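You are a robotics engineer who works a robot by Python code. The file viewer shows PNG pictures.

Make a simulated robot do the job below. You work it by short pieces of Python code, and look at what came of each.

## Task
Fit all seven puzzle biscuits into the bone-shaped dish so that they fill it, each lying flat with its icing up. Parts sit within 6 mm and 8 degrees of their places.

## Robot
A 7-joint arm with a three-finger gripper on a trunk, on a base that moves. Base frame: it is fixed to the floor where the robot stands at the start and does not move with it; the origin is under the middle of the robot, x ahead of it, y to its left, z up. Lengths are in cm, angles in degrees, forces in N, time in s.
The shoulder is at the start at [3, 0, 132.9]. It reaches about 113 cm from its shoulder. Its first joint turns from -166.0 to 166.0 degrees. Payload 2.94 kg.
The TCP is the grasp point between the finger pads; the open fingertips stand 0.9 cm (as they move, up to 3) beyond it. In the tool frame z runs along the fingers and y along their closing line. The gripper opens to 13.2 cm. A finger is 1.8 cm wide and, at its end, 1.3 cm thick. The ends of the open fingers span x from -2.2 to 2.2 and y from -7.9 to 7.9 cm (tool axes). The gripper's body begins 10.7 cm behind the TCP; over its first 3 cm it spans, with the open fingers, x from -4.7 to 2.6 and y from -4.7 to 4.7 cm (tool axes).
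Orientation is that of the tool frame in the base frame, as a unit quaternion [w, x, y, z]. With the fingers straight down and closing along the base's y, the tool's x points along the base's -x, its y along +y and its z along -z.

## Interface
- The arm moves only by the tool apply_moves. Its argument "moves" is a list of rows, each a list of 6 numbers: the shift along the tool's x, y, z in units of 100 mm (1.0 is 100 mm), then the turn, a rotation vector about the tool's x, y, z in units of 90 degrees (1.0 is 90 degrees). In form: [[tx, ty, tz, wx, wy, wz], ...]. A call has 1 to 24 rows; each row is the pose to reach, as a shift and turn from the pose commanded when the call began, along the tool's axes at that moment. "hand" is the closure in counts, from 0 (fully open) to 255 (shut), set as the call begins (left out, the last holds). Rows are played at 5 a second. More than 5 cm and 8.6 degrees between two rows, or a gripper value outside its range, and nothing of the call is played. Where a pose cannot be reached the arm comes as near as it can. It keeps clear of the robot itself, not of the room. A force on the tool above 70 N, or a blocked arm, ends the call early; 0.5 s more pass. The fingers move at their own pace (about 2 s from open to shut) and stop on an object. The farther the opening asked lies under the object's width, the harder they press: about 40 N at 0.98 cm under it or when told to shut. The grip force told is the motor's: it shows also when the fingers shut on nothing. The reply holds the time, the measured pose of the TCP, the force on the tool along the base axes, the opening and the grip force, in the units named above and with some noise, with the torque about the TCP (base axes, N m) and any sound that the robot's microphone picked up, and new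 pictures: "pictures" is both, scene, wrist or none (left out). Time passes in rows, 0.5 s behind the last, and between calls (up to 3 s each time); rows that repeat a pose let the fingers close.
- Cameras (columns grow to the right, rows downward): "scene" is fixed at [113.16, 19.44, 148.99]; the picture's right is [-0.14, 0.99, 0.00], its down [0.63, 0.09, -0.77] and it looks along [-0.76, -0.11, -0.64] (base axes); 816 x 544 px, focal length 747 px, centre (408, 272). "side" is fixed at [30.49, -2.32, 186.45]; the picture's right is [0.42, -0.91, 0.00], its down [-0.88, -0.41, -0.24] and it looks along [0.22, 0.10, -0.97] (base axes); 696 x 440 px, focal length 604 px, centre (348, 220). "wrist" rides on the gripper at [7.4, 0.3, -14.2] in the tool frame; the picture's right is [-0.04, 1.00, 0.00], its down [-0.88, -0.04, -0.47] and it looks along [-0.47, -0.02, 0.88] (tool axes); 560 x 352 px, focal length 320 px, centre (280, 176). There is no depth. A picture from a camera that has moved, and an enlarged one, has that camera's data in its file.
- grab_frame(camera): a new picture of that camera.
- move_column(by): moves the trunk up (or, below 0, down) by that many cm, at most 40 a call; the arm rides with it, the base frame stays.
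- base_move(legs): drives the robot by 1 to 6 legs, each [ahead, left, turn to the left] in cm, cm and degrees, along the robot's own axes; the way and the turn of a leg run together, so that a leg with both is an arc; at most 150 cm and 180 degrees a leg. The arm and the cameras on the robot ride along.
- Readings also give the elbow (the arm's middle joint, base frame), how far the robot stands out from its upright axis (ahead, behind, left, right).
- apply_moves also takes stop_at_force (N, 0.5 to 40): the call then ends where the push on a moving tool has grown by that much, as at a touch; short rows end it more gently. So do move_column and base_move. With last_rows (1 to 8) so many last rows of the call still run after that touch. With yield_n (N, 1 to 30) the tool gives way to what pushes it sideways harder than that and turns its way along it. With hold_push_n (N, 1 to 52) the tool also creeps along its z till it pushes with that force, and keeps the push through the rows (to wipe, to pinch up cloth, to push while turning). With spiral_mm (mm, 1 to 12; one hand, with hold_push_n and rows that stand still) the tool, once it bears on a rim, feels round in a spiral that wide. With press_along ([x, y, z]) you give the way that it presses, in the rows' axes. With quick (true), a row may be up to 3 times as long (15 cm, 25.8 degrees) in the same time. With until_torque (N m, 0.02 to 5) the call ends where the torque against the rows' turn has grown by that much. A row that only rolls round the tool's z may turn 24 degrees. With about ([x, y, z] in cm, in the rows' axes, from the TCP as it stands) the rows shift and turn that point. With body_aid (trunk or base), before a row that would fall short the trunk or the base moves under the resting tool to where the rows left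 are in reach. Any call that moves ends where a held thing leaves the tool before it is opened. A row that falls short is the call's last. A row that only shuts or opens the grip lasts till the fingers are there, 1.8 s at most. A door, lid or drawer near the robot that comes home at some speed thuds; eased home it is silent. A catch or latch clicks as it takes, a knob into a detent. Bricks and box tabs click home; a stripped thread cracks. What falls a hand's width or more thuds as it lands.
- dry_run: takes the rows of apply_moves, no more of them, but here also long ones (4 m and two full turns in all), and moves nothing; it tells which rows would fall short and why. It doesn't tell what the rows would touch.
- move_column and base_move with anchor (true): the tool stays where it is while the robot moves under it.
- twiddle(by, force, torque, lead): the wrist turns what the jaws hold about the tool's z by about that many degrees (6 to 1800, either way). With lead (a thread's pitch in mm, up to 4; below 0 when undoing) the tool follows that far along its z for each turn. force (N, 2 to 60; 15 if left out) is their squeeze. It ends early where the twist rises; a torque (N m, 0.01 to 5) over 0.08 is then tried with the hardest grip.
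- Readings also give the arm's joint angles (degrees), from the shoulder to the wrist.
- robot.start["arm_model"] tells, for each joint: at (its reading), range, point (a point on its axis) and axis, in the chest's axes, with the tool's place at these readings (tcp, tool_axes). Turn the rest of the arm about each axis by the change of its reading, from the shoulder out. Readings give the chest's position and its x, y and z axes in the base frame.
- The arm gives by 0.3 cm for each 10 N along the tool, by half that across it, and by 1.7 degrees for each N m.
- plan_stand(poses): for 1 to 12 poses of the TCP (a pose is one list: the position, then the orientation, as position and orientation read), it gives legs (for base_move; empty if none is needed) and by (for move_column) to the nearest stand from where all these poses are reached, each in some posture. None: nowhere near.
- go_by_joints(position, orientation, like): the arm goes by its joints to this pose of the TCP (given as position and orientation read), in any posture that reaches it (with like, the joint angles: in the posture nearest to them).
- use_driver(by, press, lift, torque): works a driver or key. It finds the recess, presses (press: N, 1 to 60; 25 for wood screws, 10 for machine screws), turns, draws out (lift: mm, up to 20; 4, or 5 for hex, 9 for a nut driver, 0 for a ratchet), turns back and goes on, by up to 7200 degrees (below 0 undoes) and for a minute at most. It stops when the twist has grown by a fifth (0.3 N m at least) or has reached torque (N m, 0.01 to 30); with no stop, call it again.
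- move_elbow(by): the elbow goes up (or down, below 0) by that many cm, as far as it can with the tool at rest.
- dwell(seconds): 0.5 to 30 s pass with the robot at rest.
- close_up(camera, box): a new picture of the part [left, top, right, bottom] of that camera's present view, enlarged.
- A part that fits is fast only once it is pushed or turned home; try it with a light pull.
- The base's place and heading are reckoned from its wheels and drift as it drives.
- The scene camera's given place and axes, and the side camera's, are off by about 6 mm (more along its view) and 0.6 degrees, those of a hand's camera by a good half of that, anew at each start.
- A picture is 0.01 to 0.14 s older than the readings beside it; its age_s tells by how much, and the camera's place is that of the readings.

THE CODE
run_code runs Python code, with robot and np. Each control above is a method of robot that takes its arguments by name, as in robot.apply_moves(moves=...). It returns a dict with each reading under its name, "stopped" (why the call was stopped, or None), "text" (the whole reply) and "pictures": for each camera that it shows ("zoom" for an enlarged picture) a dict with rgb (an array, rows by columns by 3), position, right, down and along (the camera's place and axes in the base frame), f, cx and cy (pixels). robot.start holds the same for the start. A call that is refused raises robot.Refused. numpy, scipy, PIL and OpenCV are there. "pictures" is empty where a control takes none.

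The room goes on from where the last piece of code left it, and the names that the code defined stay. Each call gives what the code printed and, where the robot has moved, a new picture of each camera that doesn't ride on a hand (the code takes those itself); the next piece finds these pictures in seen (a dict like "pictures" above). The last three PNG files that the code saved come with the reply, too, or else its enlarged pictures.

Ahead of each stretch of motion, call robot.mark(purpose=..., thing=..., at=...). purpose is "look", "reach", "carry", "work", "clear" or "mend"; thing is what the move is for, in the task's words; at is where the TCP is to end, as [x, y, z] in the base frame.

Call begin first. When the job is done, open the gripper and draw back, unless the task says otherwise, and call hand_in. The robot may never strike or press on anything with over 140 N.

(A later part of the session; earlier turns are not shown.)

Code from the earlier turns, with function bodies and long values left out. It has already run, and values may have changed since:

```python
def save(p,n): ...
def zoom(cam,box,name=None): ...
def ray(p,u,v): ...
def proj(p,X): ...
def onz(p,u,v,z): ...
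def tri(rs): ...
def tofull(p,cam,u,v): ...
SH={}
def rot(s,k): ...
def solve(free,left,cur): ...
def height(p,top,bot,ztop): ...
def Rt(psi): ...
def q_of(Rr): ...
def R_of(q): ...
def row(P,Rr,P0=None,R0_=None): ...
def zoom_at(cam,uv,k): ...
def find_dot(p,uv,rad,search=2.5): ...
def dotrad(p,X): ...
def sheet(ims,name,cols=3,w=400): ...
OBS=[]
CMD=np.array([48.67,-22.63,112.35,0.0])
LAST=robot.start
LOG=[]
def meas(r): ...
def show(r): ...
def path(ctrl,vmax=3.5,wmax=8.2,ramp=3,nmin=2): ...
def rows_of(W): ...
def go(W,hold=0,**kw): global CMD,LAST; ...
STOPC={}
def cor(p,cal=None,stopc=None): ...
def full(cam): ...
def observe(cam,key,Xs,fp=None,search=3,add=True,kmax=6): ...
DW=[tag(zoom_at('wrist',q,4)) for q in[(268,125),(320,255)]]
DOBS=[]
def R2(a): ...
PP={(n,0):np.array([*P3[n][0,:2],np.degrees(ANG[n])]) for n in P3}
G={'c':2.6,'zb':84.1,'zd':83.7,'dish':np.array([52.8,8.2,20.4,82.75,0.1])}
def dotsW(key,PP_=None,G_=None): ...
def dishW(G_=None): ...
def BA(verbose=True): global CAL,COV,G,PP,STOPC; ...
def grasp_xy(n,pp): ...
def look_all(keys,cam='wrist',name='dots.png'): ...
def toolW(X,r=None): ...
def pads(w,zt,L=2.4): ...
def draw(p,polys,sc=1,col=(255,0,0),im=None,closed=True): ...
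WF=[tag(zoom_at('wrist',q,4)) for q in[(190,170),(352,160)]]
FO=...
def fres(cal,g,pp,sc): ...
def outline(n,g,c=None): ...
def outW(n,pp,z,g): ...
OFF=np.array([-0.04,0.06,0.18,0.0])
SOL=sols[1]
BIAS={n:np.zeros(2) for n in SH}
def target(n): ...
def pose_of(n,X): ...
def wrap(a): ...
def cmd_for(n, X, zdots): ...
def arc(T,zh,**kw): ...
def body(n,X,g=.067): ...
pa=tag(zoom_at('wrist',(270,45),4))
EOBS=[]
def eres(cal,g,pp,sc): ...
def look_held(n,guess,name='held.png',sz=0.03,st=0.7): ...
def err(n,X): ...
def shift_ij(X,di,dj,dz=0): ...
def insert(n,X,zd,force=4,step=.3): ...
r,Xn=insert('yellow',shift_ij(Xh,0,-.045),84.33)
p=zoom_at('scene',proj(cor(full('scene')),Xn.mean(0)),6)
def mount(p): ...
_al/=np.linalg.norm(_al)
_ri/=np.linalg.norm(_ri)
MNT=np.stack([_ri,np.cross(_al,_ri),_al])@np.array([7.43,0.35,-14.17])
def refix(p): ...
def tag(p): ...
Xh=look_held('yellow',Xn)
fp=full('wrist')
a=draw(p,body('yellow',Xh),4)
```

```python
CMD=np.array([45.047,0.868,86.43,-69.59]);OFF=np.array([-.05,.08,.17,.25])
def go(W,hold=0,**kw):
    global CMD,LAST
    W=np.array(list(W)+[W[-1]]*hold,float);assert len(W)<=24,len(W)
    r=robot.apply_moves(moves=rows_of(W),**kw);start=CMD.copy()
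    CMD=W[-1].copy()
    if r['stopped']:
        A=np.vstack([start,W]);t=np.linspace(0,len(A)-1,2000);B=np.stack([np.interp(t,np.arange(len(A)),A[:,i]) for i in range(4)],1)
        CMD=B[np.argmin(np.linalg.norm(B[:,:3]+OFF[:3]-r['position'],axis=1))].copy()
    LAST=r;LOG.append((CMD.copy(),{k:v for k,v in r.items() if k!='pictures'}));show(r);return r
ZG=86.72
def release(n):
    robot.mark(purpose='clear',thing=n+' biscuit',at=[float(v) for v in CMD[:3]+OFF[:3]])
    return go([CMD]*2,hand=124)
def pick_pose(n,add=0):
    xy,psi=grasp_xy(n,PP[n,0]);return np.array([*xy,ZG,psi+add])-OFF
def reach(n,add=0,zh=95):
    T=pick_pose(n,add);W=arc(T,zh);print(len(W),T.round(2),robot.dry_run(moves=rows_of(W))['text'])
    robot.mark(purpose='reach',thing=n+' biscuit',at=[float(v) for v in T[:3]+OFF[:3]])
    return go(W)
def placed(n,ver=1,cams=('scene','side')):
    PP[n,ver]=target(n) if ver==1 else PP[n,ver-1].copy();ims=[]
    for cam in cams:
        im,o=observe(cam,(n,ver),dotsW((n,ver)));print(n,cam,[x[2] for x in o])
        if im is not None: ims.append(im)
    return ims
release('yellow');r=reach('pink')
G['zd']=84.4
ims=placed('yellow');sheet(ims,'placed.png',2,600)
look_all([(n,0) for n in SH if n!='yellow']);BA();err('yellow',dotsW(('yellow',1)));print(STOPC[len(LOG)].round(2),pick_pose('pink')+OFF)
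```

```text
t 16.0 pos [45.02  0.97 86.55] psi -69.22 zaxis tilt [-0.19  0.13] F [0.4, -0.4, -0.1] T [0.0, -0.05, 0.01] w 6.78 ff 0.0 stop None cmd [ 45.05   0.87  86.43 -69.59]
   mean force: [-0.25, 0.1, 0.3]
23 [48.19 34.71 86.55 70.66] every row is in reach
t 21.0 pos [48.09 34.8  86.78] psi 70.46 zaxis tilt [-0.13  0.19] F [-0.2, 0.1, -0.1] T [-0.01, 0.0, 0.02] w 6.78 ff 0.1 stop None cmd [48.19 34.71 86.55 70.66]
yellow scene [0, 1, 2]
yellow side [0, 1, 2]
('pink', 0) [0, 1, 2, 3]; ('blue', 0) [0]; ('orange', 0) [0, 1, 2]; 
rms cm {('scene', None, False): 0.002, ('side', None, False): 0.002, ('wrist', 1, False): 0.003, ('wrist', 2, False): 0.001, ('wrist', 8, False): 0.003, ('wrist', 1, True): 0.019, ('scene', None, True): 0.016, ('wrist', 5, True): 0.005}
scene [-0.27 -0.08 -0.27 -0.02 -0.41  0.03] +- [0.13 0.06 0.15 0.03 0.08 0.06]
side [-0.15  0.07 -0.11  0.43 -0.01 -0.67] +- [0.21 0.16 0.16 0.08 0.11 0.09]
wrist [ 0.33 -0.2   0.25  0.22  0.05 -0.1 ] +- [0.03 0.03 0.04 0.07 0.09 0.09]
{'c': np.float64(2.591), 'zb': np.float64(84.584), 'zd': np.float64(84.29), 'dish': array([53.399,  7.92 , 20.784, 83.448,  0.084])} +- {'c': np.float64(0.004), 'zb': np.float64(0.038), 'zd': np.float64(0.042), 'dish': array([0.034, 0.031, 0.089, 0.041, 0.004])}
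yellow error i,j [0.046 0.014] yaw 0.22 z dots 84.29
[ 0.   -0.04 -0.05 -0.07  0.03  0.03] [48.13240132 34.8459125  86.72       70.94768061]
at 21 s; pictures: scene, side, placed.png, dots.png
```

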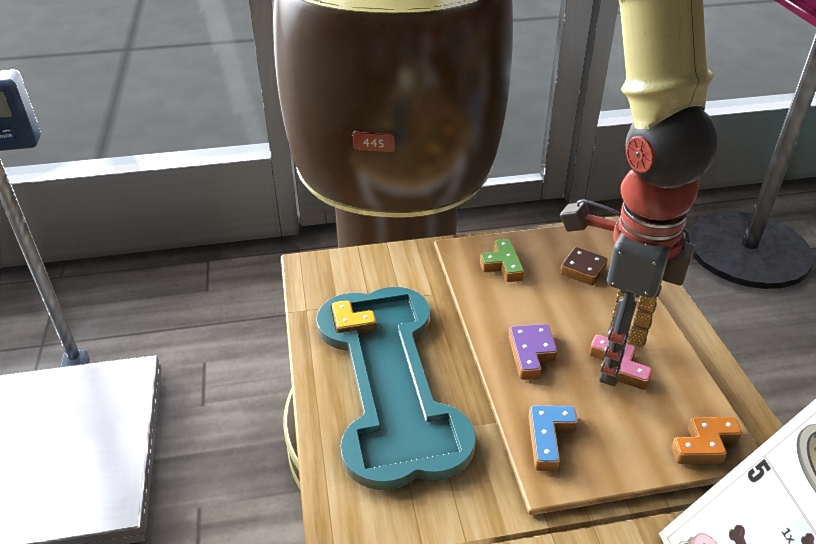

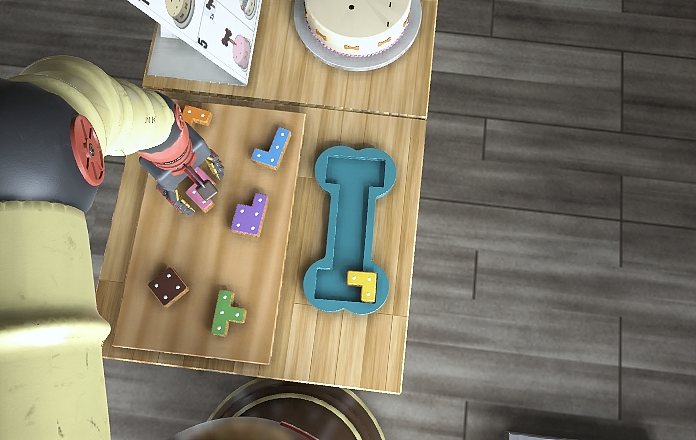

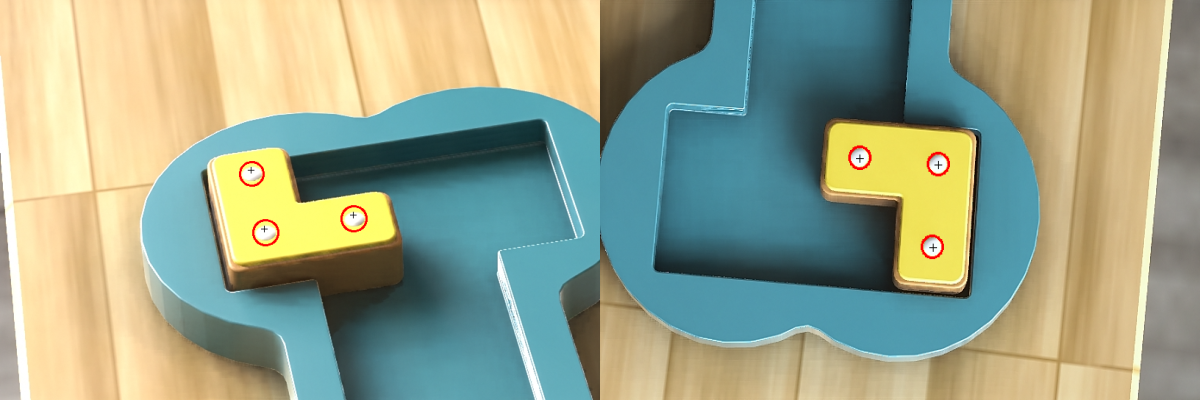

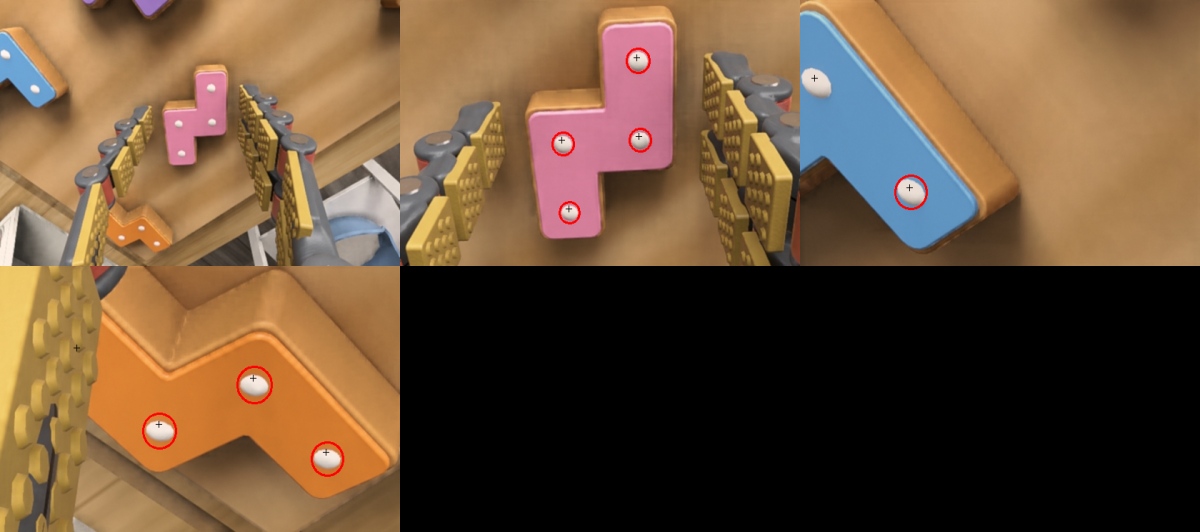

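```python
def grip(n):
    r=go([CMD]*2,hand=166)
    X=look_held(n,dotsW((n,0)),name='grip.png',st=.3);print('moved',(X-dotsW((n,0))).mean(0).round(3))
    assert 4.8<r['width']<5.25 and r['finger_force']>10
    return X
def latest(n): return max(k for k in PP if k[0]==n)
def carry(n,X,zd=86.35,zh=94,dpsi=0,hold=1):
    T,Xn=cmd_for(n,X,zd);T[3]+=dpsi;W=arc(T,zh);print(len(W),T.round(2),robot.dry_run(moves=rows_of(W))['text'])
    robot.mark(purpose='carry',thing=n+' biscuit',at=[float(T[0]+OFF[0]),float(T[1]+OFF[1]),86.55])
    go(W,hold=min(hold,24-len(W)));return Xn
def check(n,Xn):
    look_all([latest(m) for m in SH if m!=n]);BA(0);print('stop corr',STOPC.get(len(LOG),np.zeros(6)).round(2))
    X=look_held(n,Xn);err(n,X)
    fp=full('wrist');a=draw(fp,[dishW()],2)
    p=zoom_at('scene',proj(cor(full('scene')),X.mean(0)-[0,0,1]),6);b=draw(p,[dishW()]+body(n,X),1120/816)
    save(np.vstack([a,b[:,:1120]]),'ov.png');return X
Xh=grip('pink')
Xn=carry('pink',Xh,dpsi=-.5)
Xh=check('pink',Xn)
```

```text
t 22.3 pos [48.11 34.79 86.79] psi 70.46 zaxis tilt [-0.23  0.12] F [0.4, 0.6, 0.5] T [0.05, -0.05, 0.0] w 5.04 ff 16.6 stop None cmd [48.19 34.71 86.55 70.66]
   mean force: [-0.1, 0.0, 0.02]
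pink seen [('wr', 0), ('wr', 1), ('wr', 2), ('wr', 3), ('sc', 0), ('sc', 3), ('si', 0), ('si', 1)] centre [48.195 35.037 84.591] yaw 70.94 tilt [0.03 0.02] wrist shift [0.023 0.058] maxres 0.7
moved [-0.003  0.002  0.006]
14 [47.17  5.42 88.31 20.01] every row is in reach
t 25.8 pos [47.05  5.53 88.37] psi 19.81 zaxis tilt [-0.11 -0.02] F [0.1, 0.1, -0.2] T [-0.01, -0.02, 0.02] w 5.04 ff 16.4 stop None cmd [47.17  5.42 88.31 20.01]
('yellow', 1) [0, 1, 2]; ('purple', 0) [0, 2, 4]; ('blue', 0) []; 
stop corr [ 0.06 -0.01  0.07  0.04 -0.02  0.07]
pink seen [('wr', 0), ('wr', 1), ('wr', 2), ('wr', 3), ('sc', 0), ('sc', 1), ('sc', 2), ('sc', 3)] centre [47.387  5.597 86.333] yaw 20.36 tilt [-0.28  0.27] wrist shift [ 0.011 -0.009] maxres 1.0
pink error i,j [ 0.055 -0.046] yaw -0.37 z dots 86.33
at 26 s; pictures: scene, side, dots.png, held.png, ov.png
```

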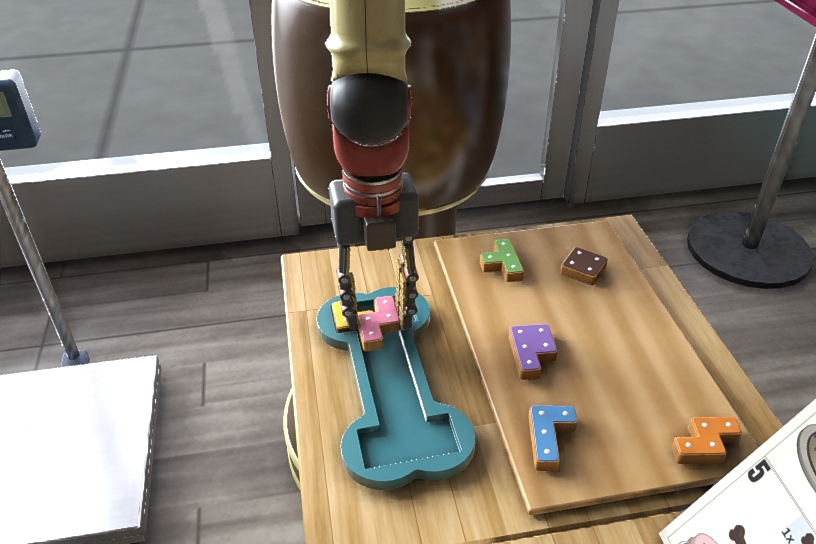

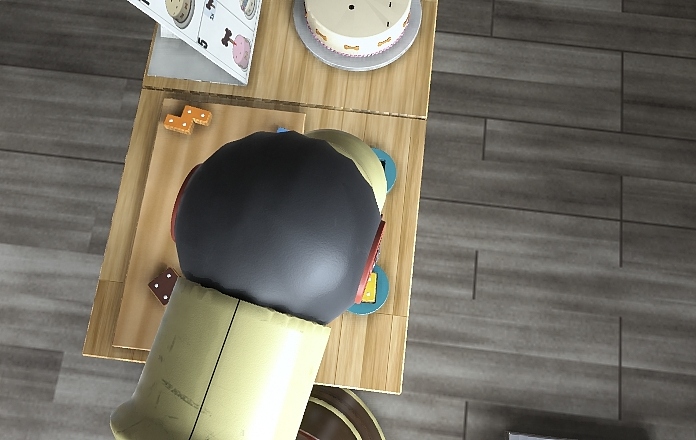

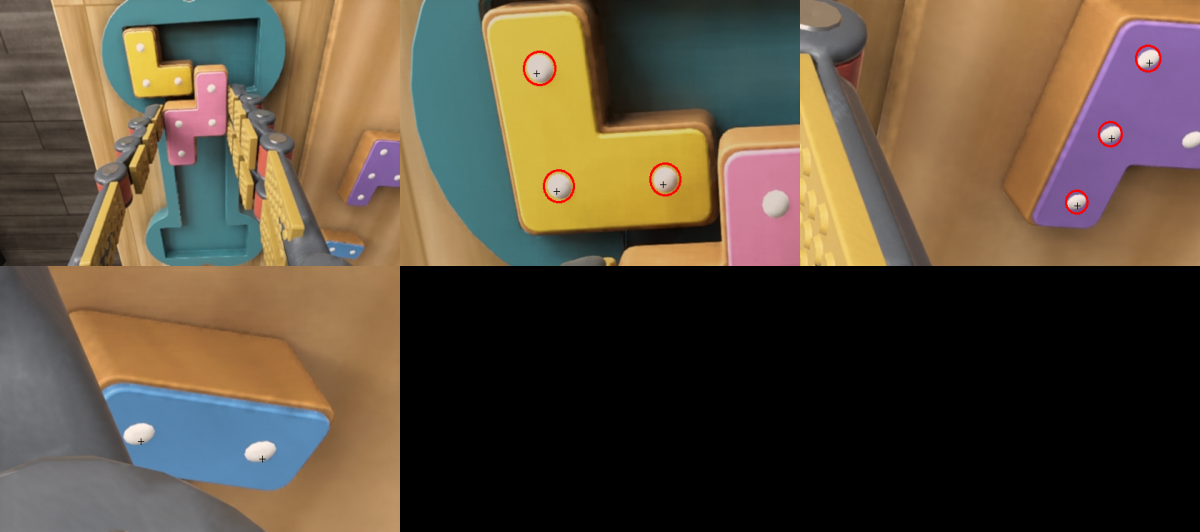

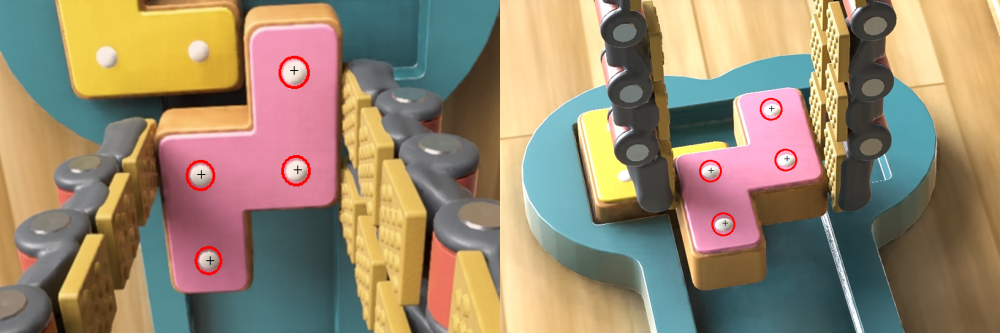

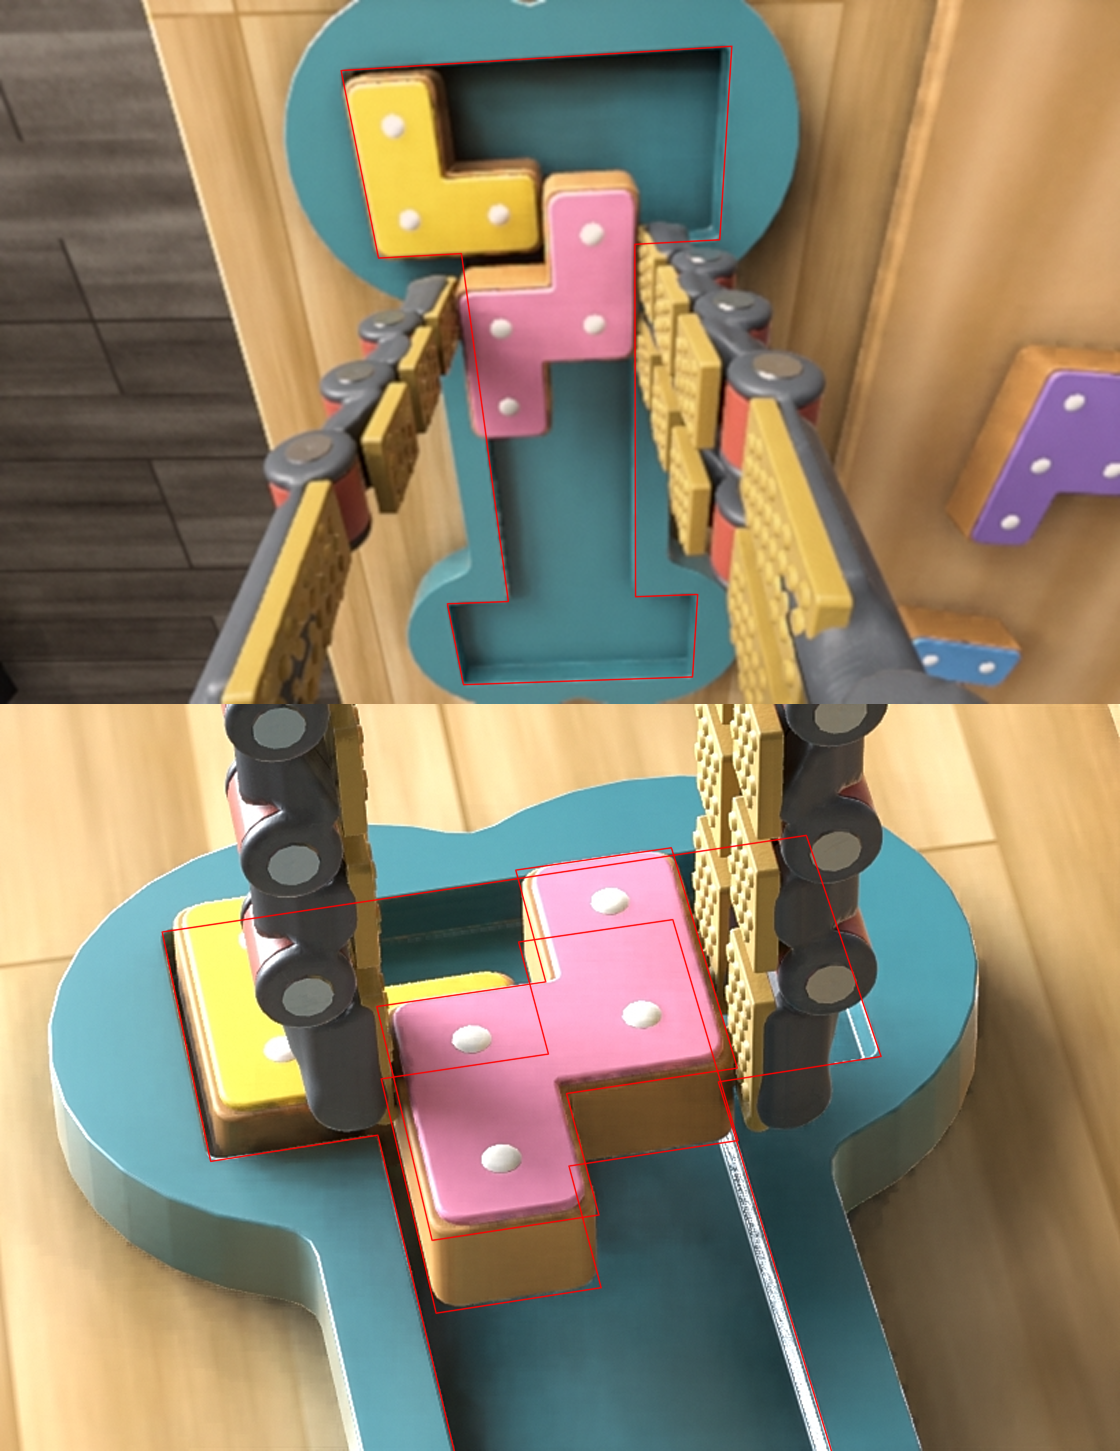

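```python
BIAS['pink']=np.array([.015,-.01])
r,Xn=insert('pink',Xh,84.29,step=.35)
Xh=check('pink',Xn)
```

```text
t 27.8 pos [47.09  5.46 86.56] psi 20.39 zaxis tilt [-0.28 -0.4 ] F [-0.2, -0.8, -0.5] T [0.03, 0.0, -0.01] w 5.04 ff 16.4 stop stopped in row 7: the force on the tool changed by as much as was asked; the commanded pose now lies on the row's line, as far along as the tool got cmd [47.12  5.44 86.39 20.38]
('yellow', 1) [0, 1, 2]; ('purple', 0) [2, 4]; 
stop corr [-0.    0.07  0.    0.01  0.   -0.01]
pink seen [('wr', 0), ('wr', 1), ('wr', 2), ('wr', 3), ('sc', 0), ('sc', 1), ('sc', 2), ('sc', 3)] centre [47.361  5.623 84.481] yaw 20.82 tilt [-0.35  0.37] wrist shift [-0.003 -0.022] maxres 1.0
pink error i,j [0.026 0.016] yaw 0.09 z dots 84.48
at 28 s; pictures: scene, side, dots.png, held.png, ov.png
```

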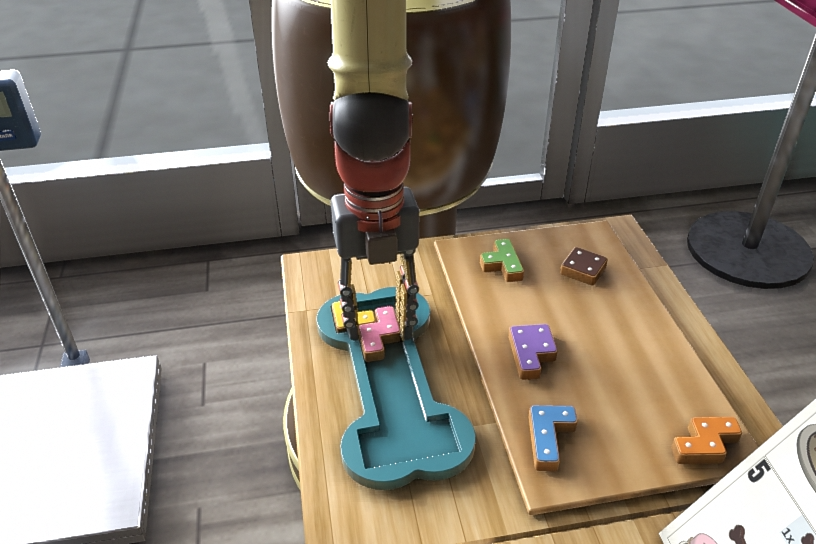

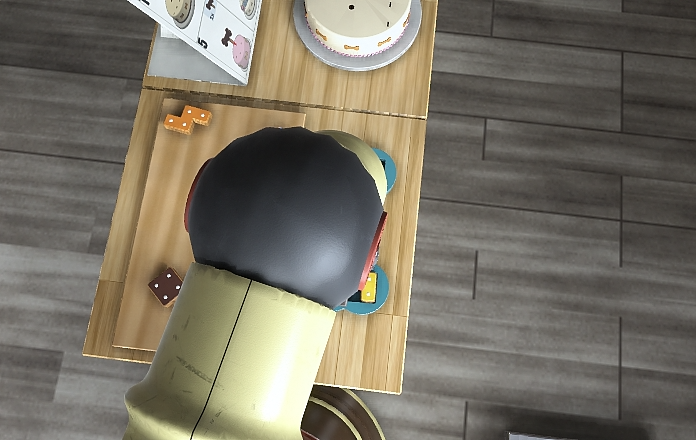

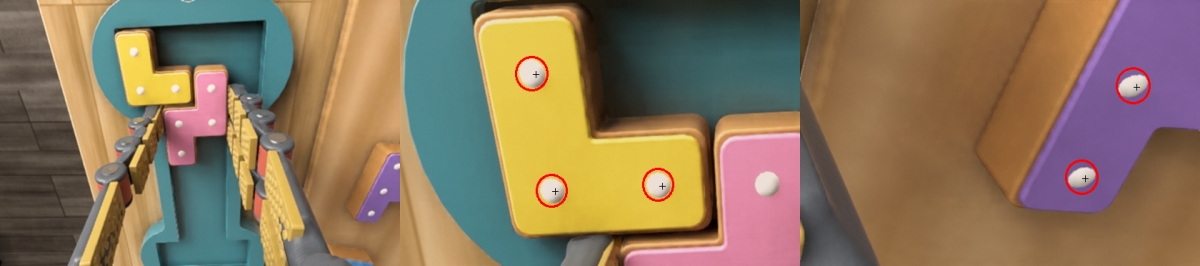

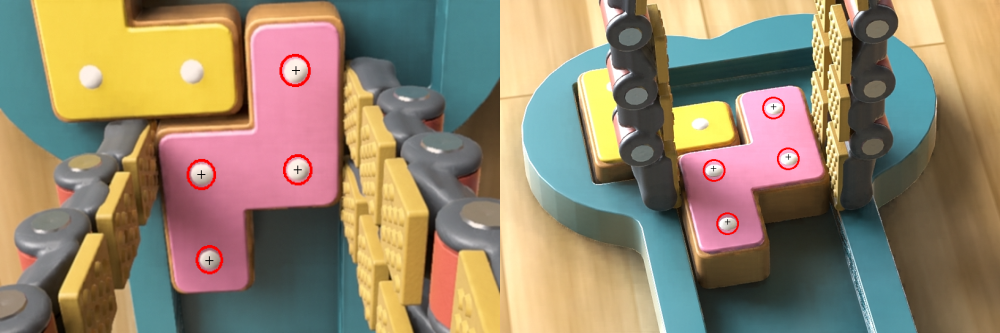

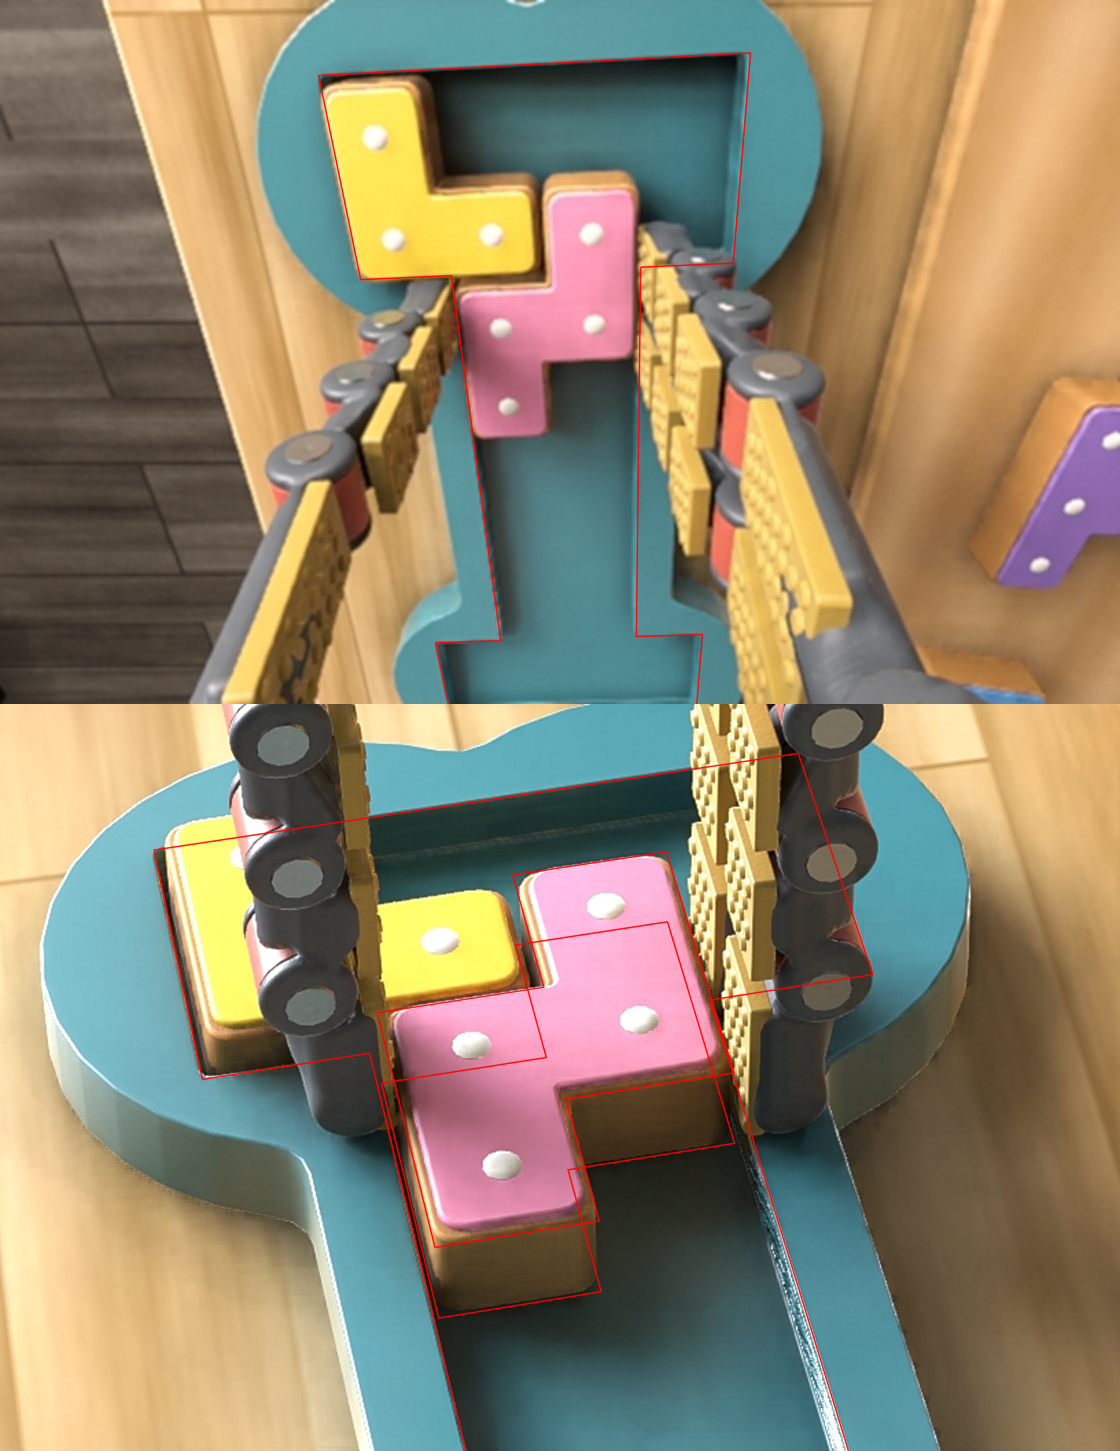

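```python
s=rot(SH['brown'],1);SOL['brown']=(1,s-s.min(0)+[8,2]);print(SOL['brown'])
ZG=86.78;OFF=np.array([-.05,.08,.18,0.])
release('pink');r=reach('brown',add=90)
def after(n,nxt):
    ims=placed(n);sheet(ims,'placed.png',2,600)
    look_all([latest(m) for m in SH]);BA();err(n,dotsW((n,1)));print(STOPC.get(len(LOG),np.zeros(6)).round(2),pick_pose(nxt)+OFF)
after('pink','brown')
```

```text
(1, array([[8, 2],
       [8, 3],
       [9, 3],
       [9, 2]]))
t 29.1 pos [47.07  5.5  86.56] psi 20.39 zaxis tilt [ 0.04 -0.23] F [0.4, -0.2, -0.4] T [0.01, 0.0, -0.01] w 6.8 ff 0.1 stop None cmd [47.17  5.36 86.22 20.38]
   mean force: [0.42, 0.13, 0.13]
15 [30.44 31.34 86.6  65.8 ] every row is in reach
t 32.6 pos [30.33 31.58 86.97] psi 65.6 zaxis tilt [-0.13 -0.22] F [0.7, -0.1, 0.7] T [-0.01, -0.01, 0.0] w 6.8 ff 0.1 stop None cmd [30.44 31.34 86.6  65.8 ]
pink scene [0, 1, 2, 3]
pink side [0, 1, 2, 3]
('brown', 0) [0, 1, 2, 3]; 
rms cm {('scene', None, False): 0.003, ('side', None, False): 0.002, ('wrist', 1, False): 0.002, ('wrist', 2, False): 0.002, ('wrist', 8, False): 0.003, ('wrist', 10, False): 0.003, ('wrist', 11, False): 0.003, ('wrist', 13, False): 0.002, ('wrist', 1, True): 0.019, ('scene', None, True): 0.016, ('wrist', 5, True): 0.007}
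scene [-0.39 -0.07 -0.32 -0.02 -0.34  0.07] +- [0.11 0.06 0.12 0.03 0.07 0.05]
side [-0.11  0.1  -0.19  0.42 -0.02 -0.58] +- [0.2  0.15 0.13 0.08 0.11 0.07]
wrist [ 0.33 -0.2   0.23  0.23  0.04 -0.06] +- [0.03 0.03 0.03 0.07 0.08 0.07]
{'c': np.float64(2.593), 'zb': np.float64(84.553), 'zd': np.float64(84.253), 'dish': array([53.384,  7.895, 20.713, 83.418,  0.085])} +- {'c': np.float64(0.003), 'zb': np.float64(0.035), 'zd': np.float64(0.036), 'dish': array([0.03 , 0.027, 0.074, 0.037, 0.004])}
pink error i,j [ 0.012 -0.011] yaw -0.47 z dots 84.25
[ 0.   -0.02 -0.   -0.01 -0.   -0.  ] [ 30.38010781  31.4350009   86.78       -24.21727059]
at 33 s; pictures: scene, side, placed.png, dots.png
```

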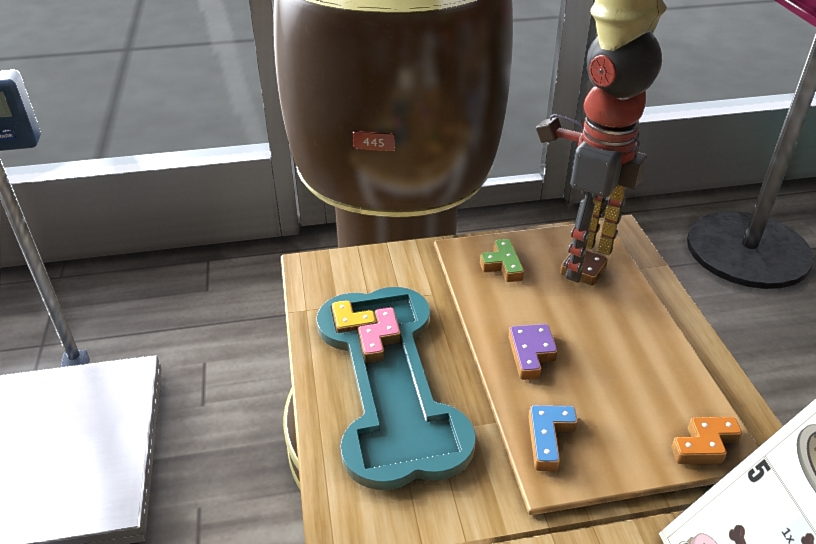

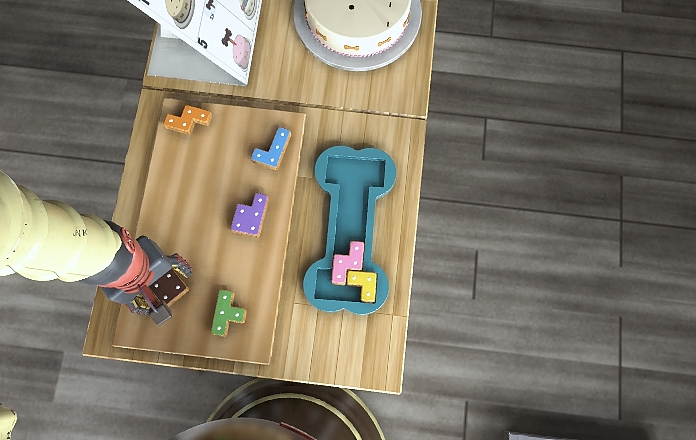

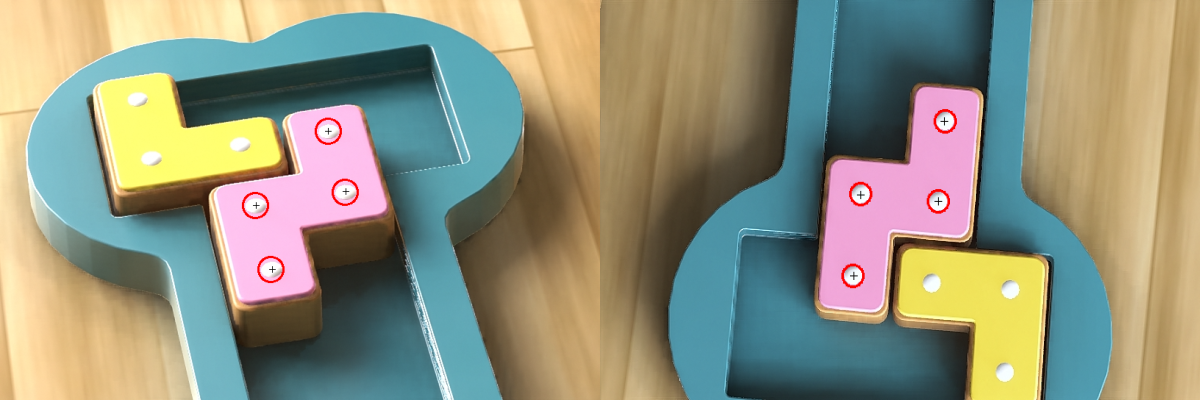

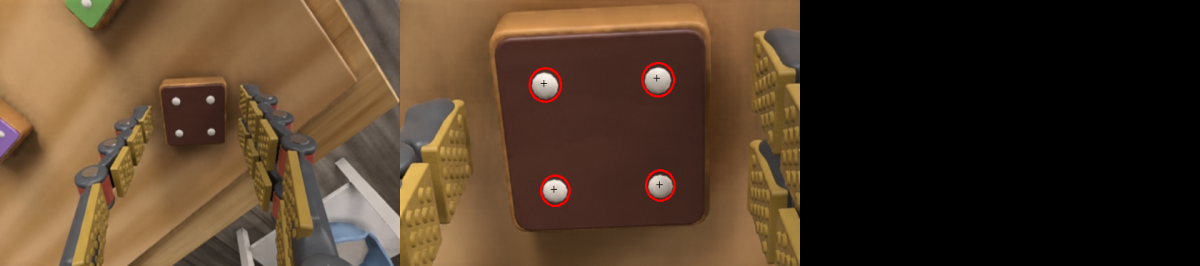

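```python
CMD[:3]+=[-.05,.08,.17];ZG=86.76
def insert(n,X,zd,force=4,step=.35):
    T,Xn=cmd_for(n,X,zd);dz=CMD[2]-T[2]
    N=max(3,int(np.ceil((dz-.45)/step)));zs=np.r_[np.linspace(CMD[2]-.15,T[2]+.3,N+1),T[2]+.13,T[2]]
    W=[[*T[:2],z,T[3]] for z in zs];z0=LAST['position'][2]
    r=go(W,stop_at_force=force)
    Xn[:,2]=X[:,2]+r['position'][2]-z0
    return r,Xn
def grip(n,add=0):
    T=pick_pose(n,add)
    if np.linalg.norm(T[:3]-CMD[:3])<.1: r=go([CMD]*2,hand=166)
    else: r=go([T]*4,hand=166)
    X=look_held(n,dotsW((n,0)),name='grip.png',st=.3);print('moved',(X-dotsW((n,0))).mean(0).round(3))
    assert 4.8<r['width']<5.25 and r['finger_force']>10
    return X
BIAS['brown']=np.array([.02,.04])
Xh=grip('brown',90)
Xn=carry('brown',Xh,zd=85.75)
Xh=check('brown',Xn)
```

```text
t 33.9 pos [30.46 31.45 86.81] psi 65.92 zaxis tilt [-0.13 -0.22] F [-0.2, -0.2, -0.1] T [0.0, -0.01, -0.02] w 5.04 ff 15.4 stop None cmd [30.43 31.36 86.58 65.78]
   mean force: [0.06, -0.3, 0.26]
brown seen [('wr', 0), ('wr', 1), ('wr', 2), ('wr', 3), ('sc', 1), ('sc', 2), ('si', 0), ('si', 1), ('si', 2), ('si', 3)] centre [30.417 31.424 84.548] yaw 66.07 tilt [ 0.25 -0.12] wrist shift [-0.024 -0.028] maxres 0.8
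moved [ 0.037 -0.011 -0.005]
16 [ 62.19  13.94  87.78 110.42] every row is in reach
t 37.5 pos [62.08 14.06 87.87] psi 110.36 zaxis tilt [-0.09  0.07] F [-0.4, -0.5, 0.4] T [-0.01, 0.0, 0.0] w 5.04 ff 15.3 stop None cmd [ 62.19  13.94  87.78 110.42]
('purple', 0) []; ('pink', 1) [3]; ('blue', 0) [0, 1, 2, 3]; 
stop corr [ 0.01  0.    0.04  0.03  0.01 -0.  ]
brown seen [('wr', 0), ('wr', 1), ('wr', 2), ('wr', 3), ('sc', 0), ('sc', 3)] centre [62.107 13.977 85.732] yaw 110.45 tilt [0.4  0.13] wrist shift [0.013 0.001] maxres 0.9
brown error i,j [-0.076 -0.027] yaw -0.26 z dots 85.73
at 38 s; pictures: scene, side, dots.png, held.png, ov.png
```

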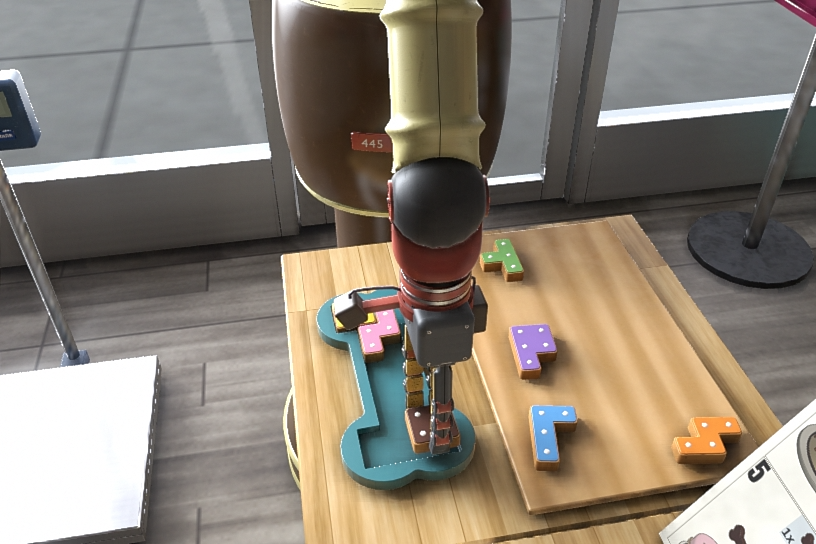

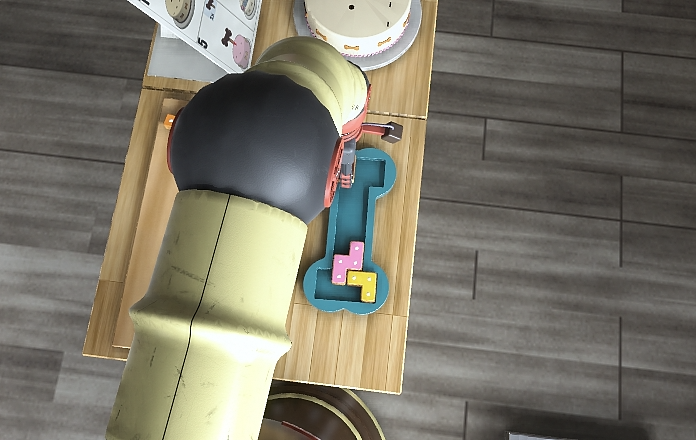

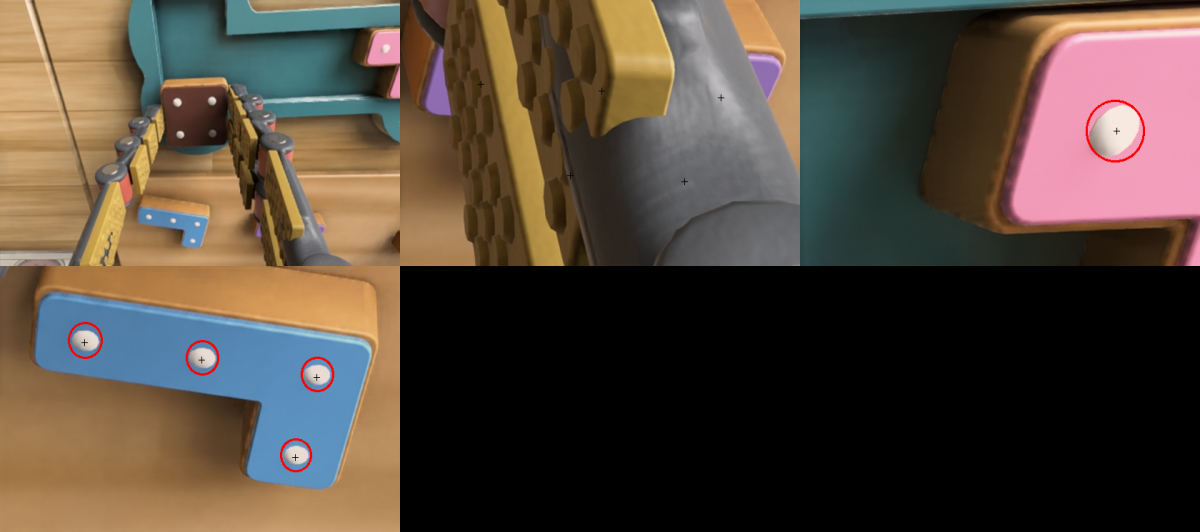

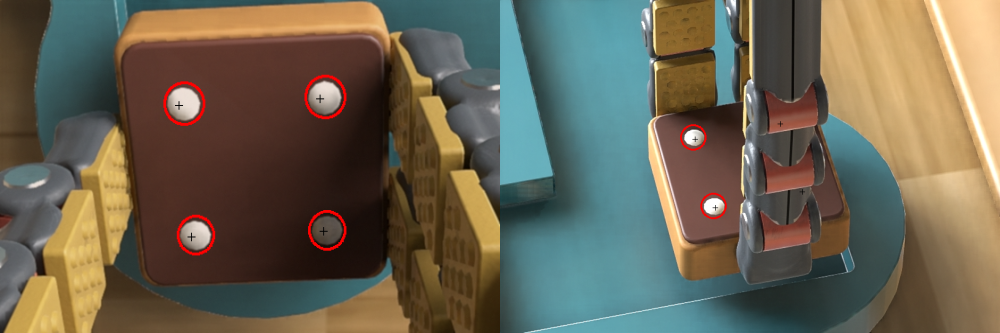

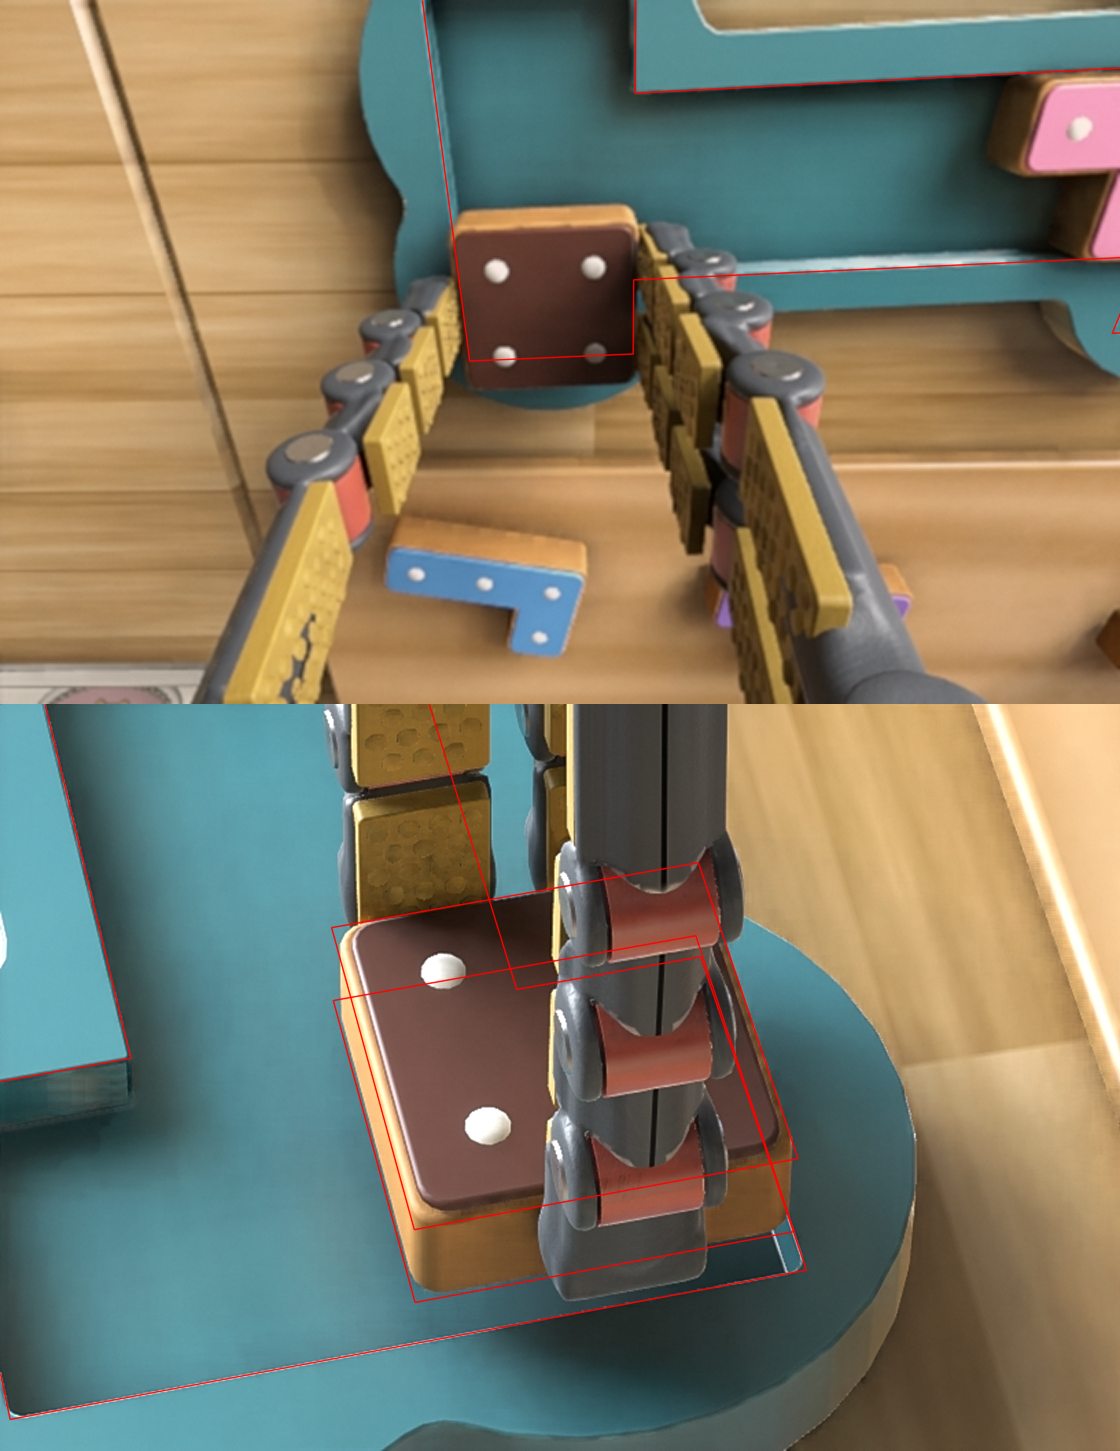

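```python
r,Xn=insert('brown',Xh,84.27)
Xh=look_held('brown',Xn);err('brown',Xh)
assert Xh[:,2].max()<84.6
release('brown');r=reach('blue',add=0,zh=93)
after('brown','blue')
```

```text
t 39.0 pos [62.23 14.12 86.56] psi 110.68 zaxis tilt [0. 0.] F [0.4, -0.3, 1.1] T [0.0, 0.02, -0.02] w 5.04 ff 15.6 stop None cmd [ 62.25  13.99  86.32 110.68]
brown seen [('wr', 0), ('wr', 1), ('wr', 2), ('wr', 3), ('sc', 0), ('sc', 3)] centre [62.248 14.018 84.408] yaw 110.7 tilt [0.23 0.08] wrist shift [-0.001  0.001] maxres 1.6
brown error i,j [ 0.07  -0.038] yaw -0.01 z dots 84.41
t 40.2 pos [62.25 14.13 86.59] psi 110.68 zaxis tilt [0. 0.] F [-0.5, -0.4, -0.1] T [0.01, 0.02, 0.02] w 6.8 ff 0.0 stop None cmd [ 62.25  13.99  86.32 110.68]
   mean force: [0.03, -0.68, 0.87]
14 [ 58.28  26.96  86.58 186.56] every row is in reach
t 43.5 pos [58.15 27.21 86.89] psi -173.23 zaxis tilt [ 0.01 -0.23] F [-0.1, 0.8, 0.1] T [-0.02, -0.04, -0.02] w 6.8 ff 0.1 stop None cmd [ 58.28  26.96  86.58 186.56]
brown scene [0, 1, 2, 3]
brown side [0, 1, 2, 3]
('brown', 1) []; ('purple', 0) [0, 1, 2, 3, 4]; ('pink', 1) []; ('blue', 0) [0, 1, 2, 3]; 
rms cm {('scene', None, False): 0.003, ('side', None, False): 0.002, ('wrist', 1, False): 0.002, ('wrist', 2, False): 0.002, ('wrist', 8, False): 0.003, ('wrist', 10, False): 0.003, ('wrist', 11, False): 0.003, ('wrist', 13, False): 0.003, ('wrist', 15, False): 0.003, ('wrist', 18, False): 0.005, ('wrist', 1, True): 0.019, ('scene', None, True): 0.016, ('wrist', 5, True): 0.006}
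scene [-0.3  -0.06 -0.34 -0.02 -0.38  0.04] +- [0.1  0.06 0.09 0.03 0.06 0.04]
side [-0.12  0.1  -0.2   0.43 -0.03 -0.63] +- [0.18 0.14 0.11 0.07 0.1  0.06]
wrist [ 0.34 -0.19  0.23  0.24  0.04 -0.1 ] +- [0.03 0.03 0.03 0.06 0.07 0.06]
{'c': np.float64(2.594), 'zb': np.float64(84.553), 'zd': np.float64(84.253), 'dish': array([53.389,  7.921, 20.764, 83.418,  0.084])} +- {'c': np.float64(0.003), 'zb': np.float64(0.033), 'zd': np.float64(0.034), 'dish': array([0.022, 0.022, 0.066, 0.035, 0.004])}
brown error i,j [0.005 0.018] yaw -0.12 z dots 84.25
[ 0.   -0.12 -0.09  0.   -0.08 -0.01] [ 58.22464367  27.07641391  86.76       186.61134416]
at 43 s; pictures: scene, side, held.png, placed.png, dots.png
```

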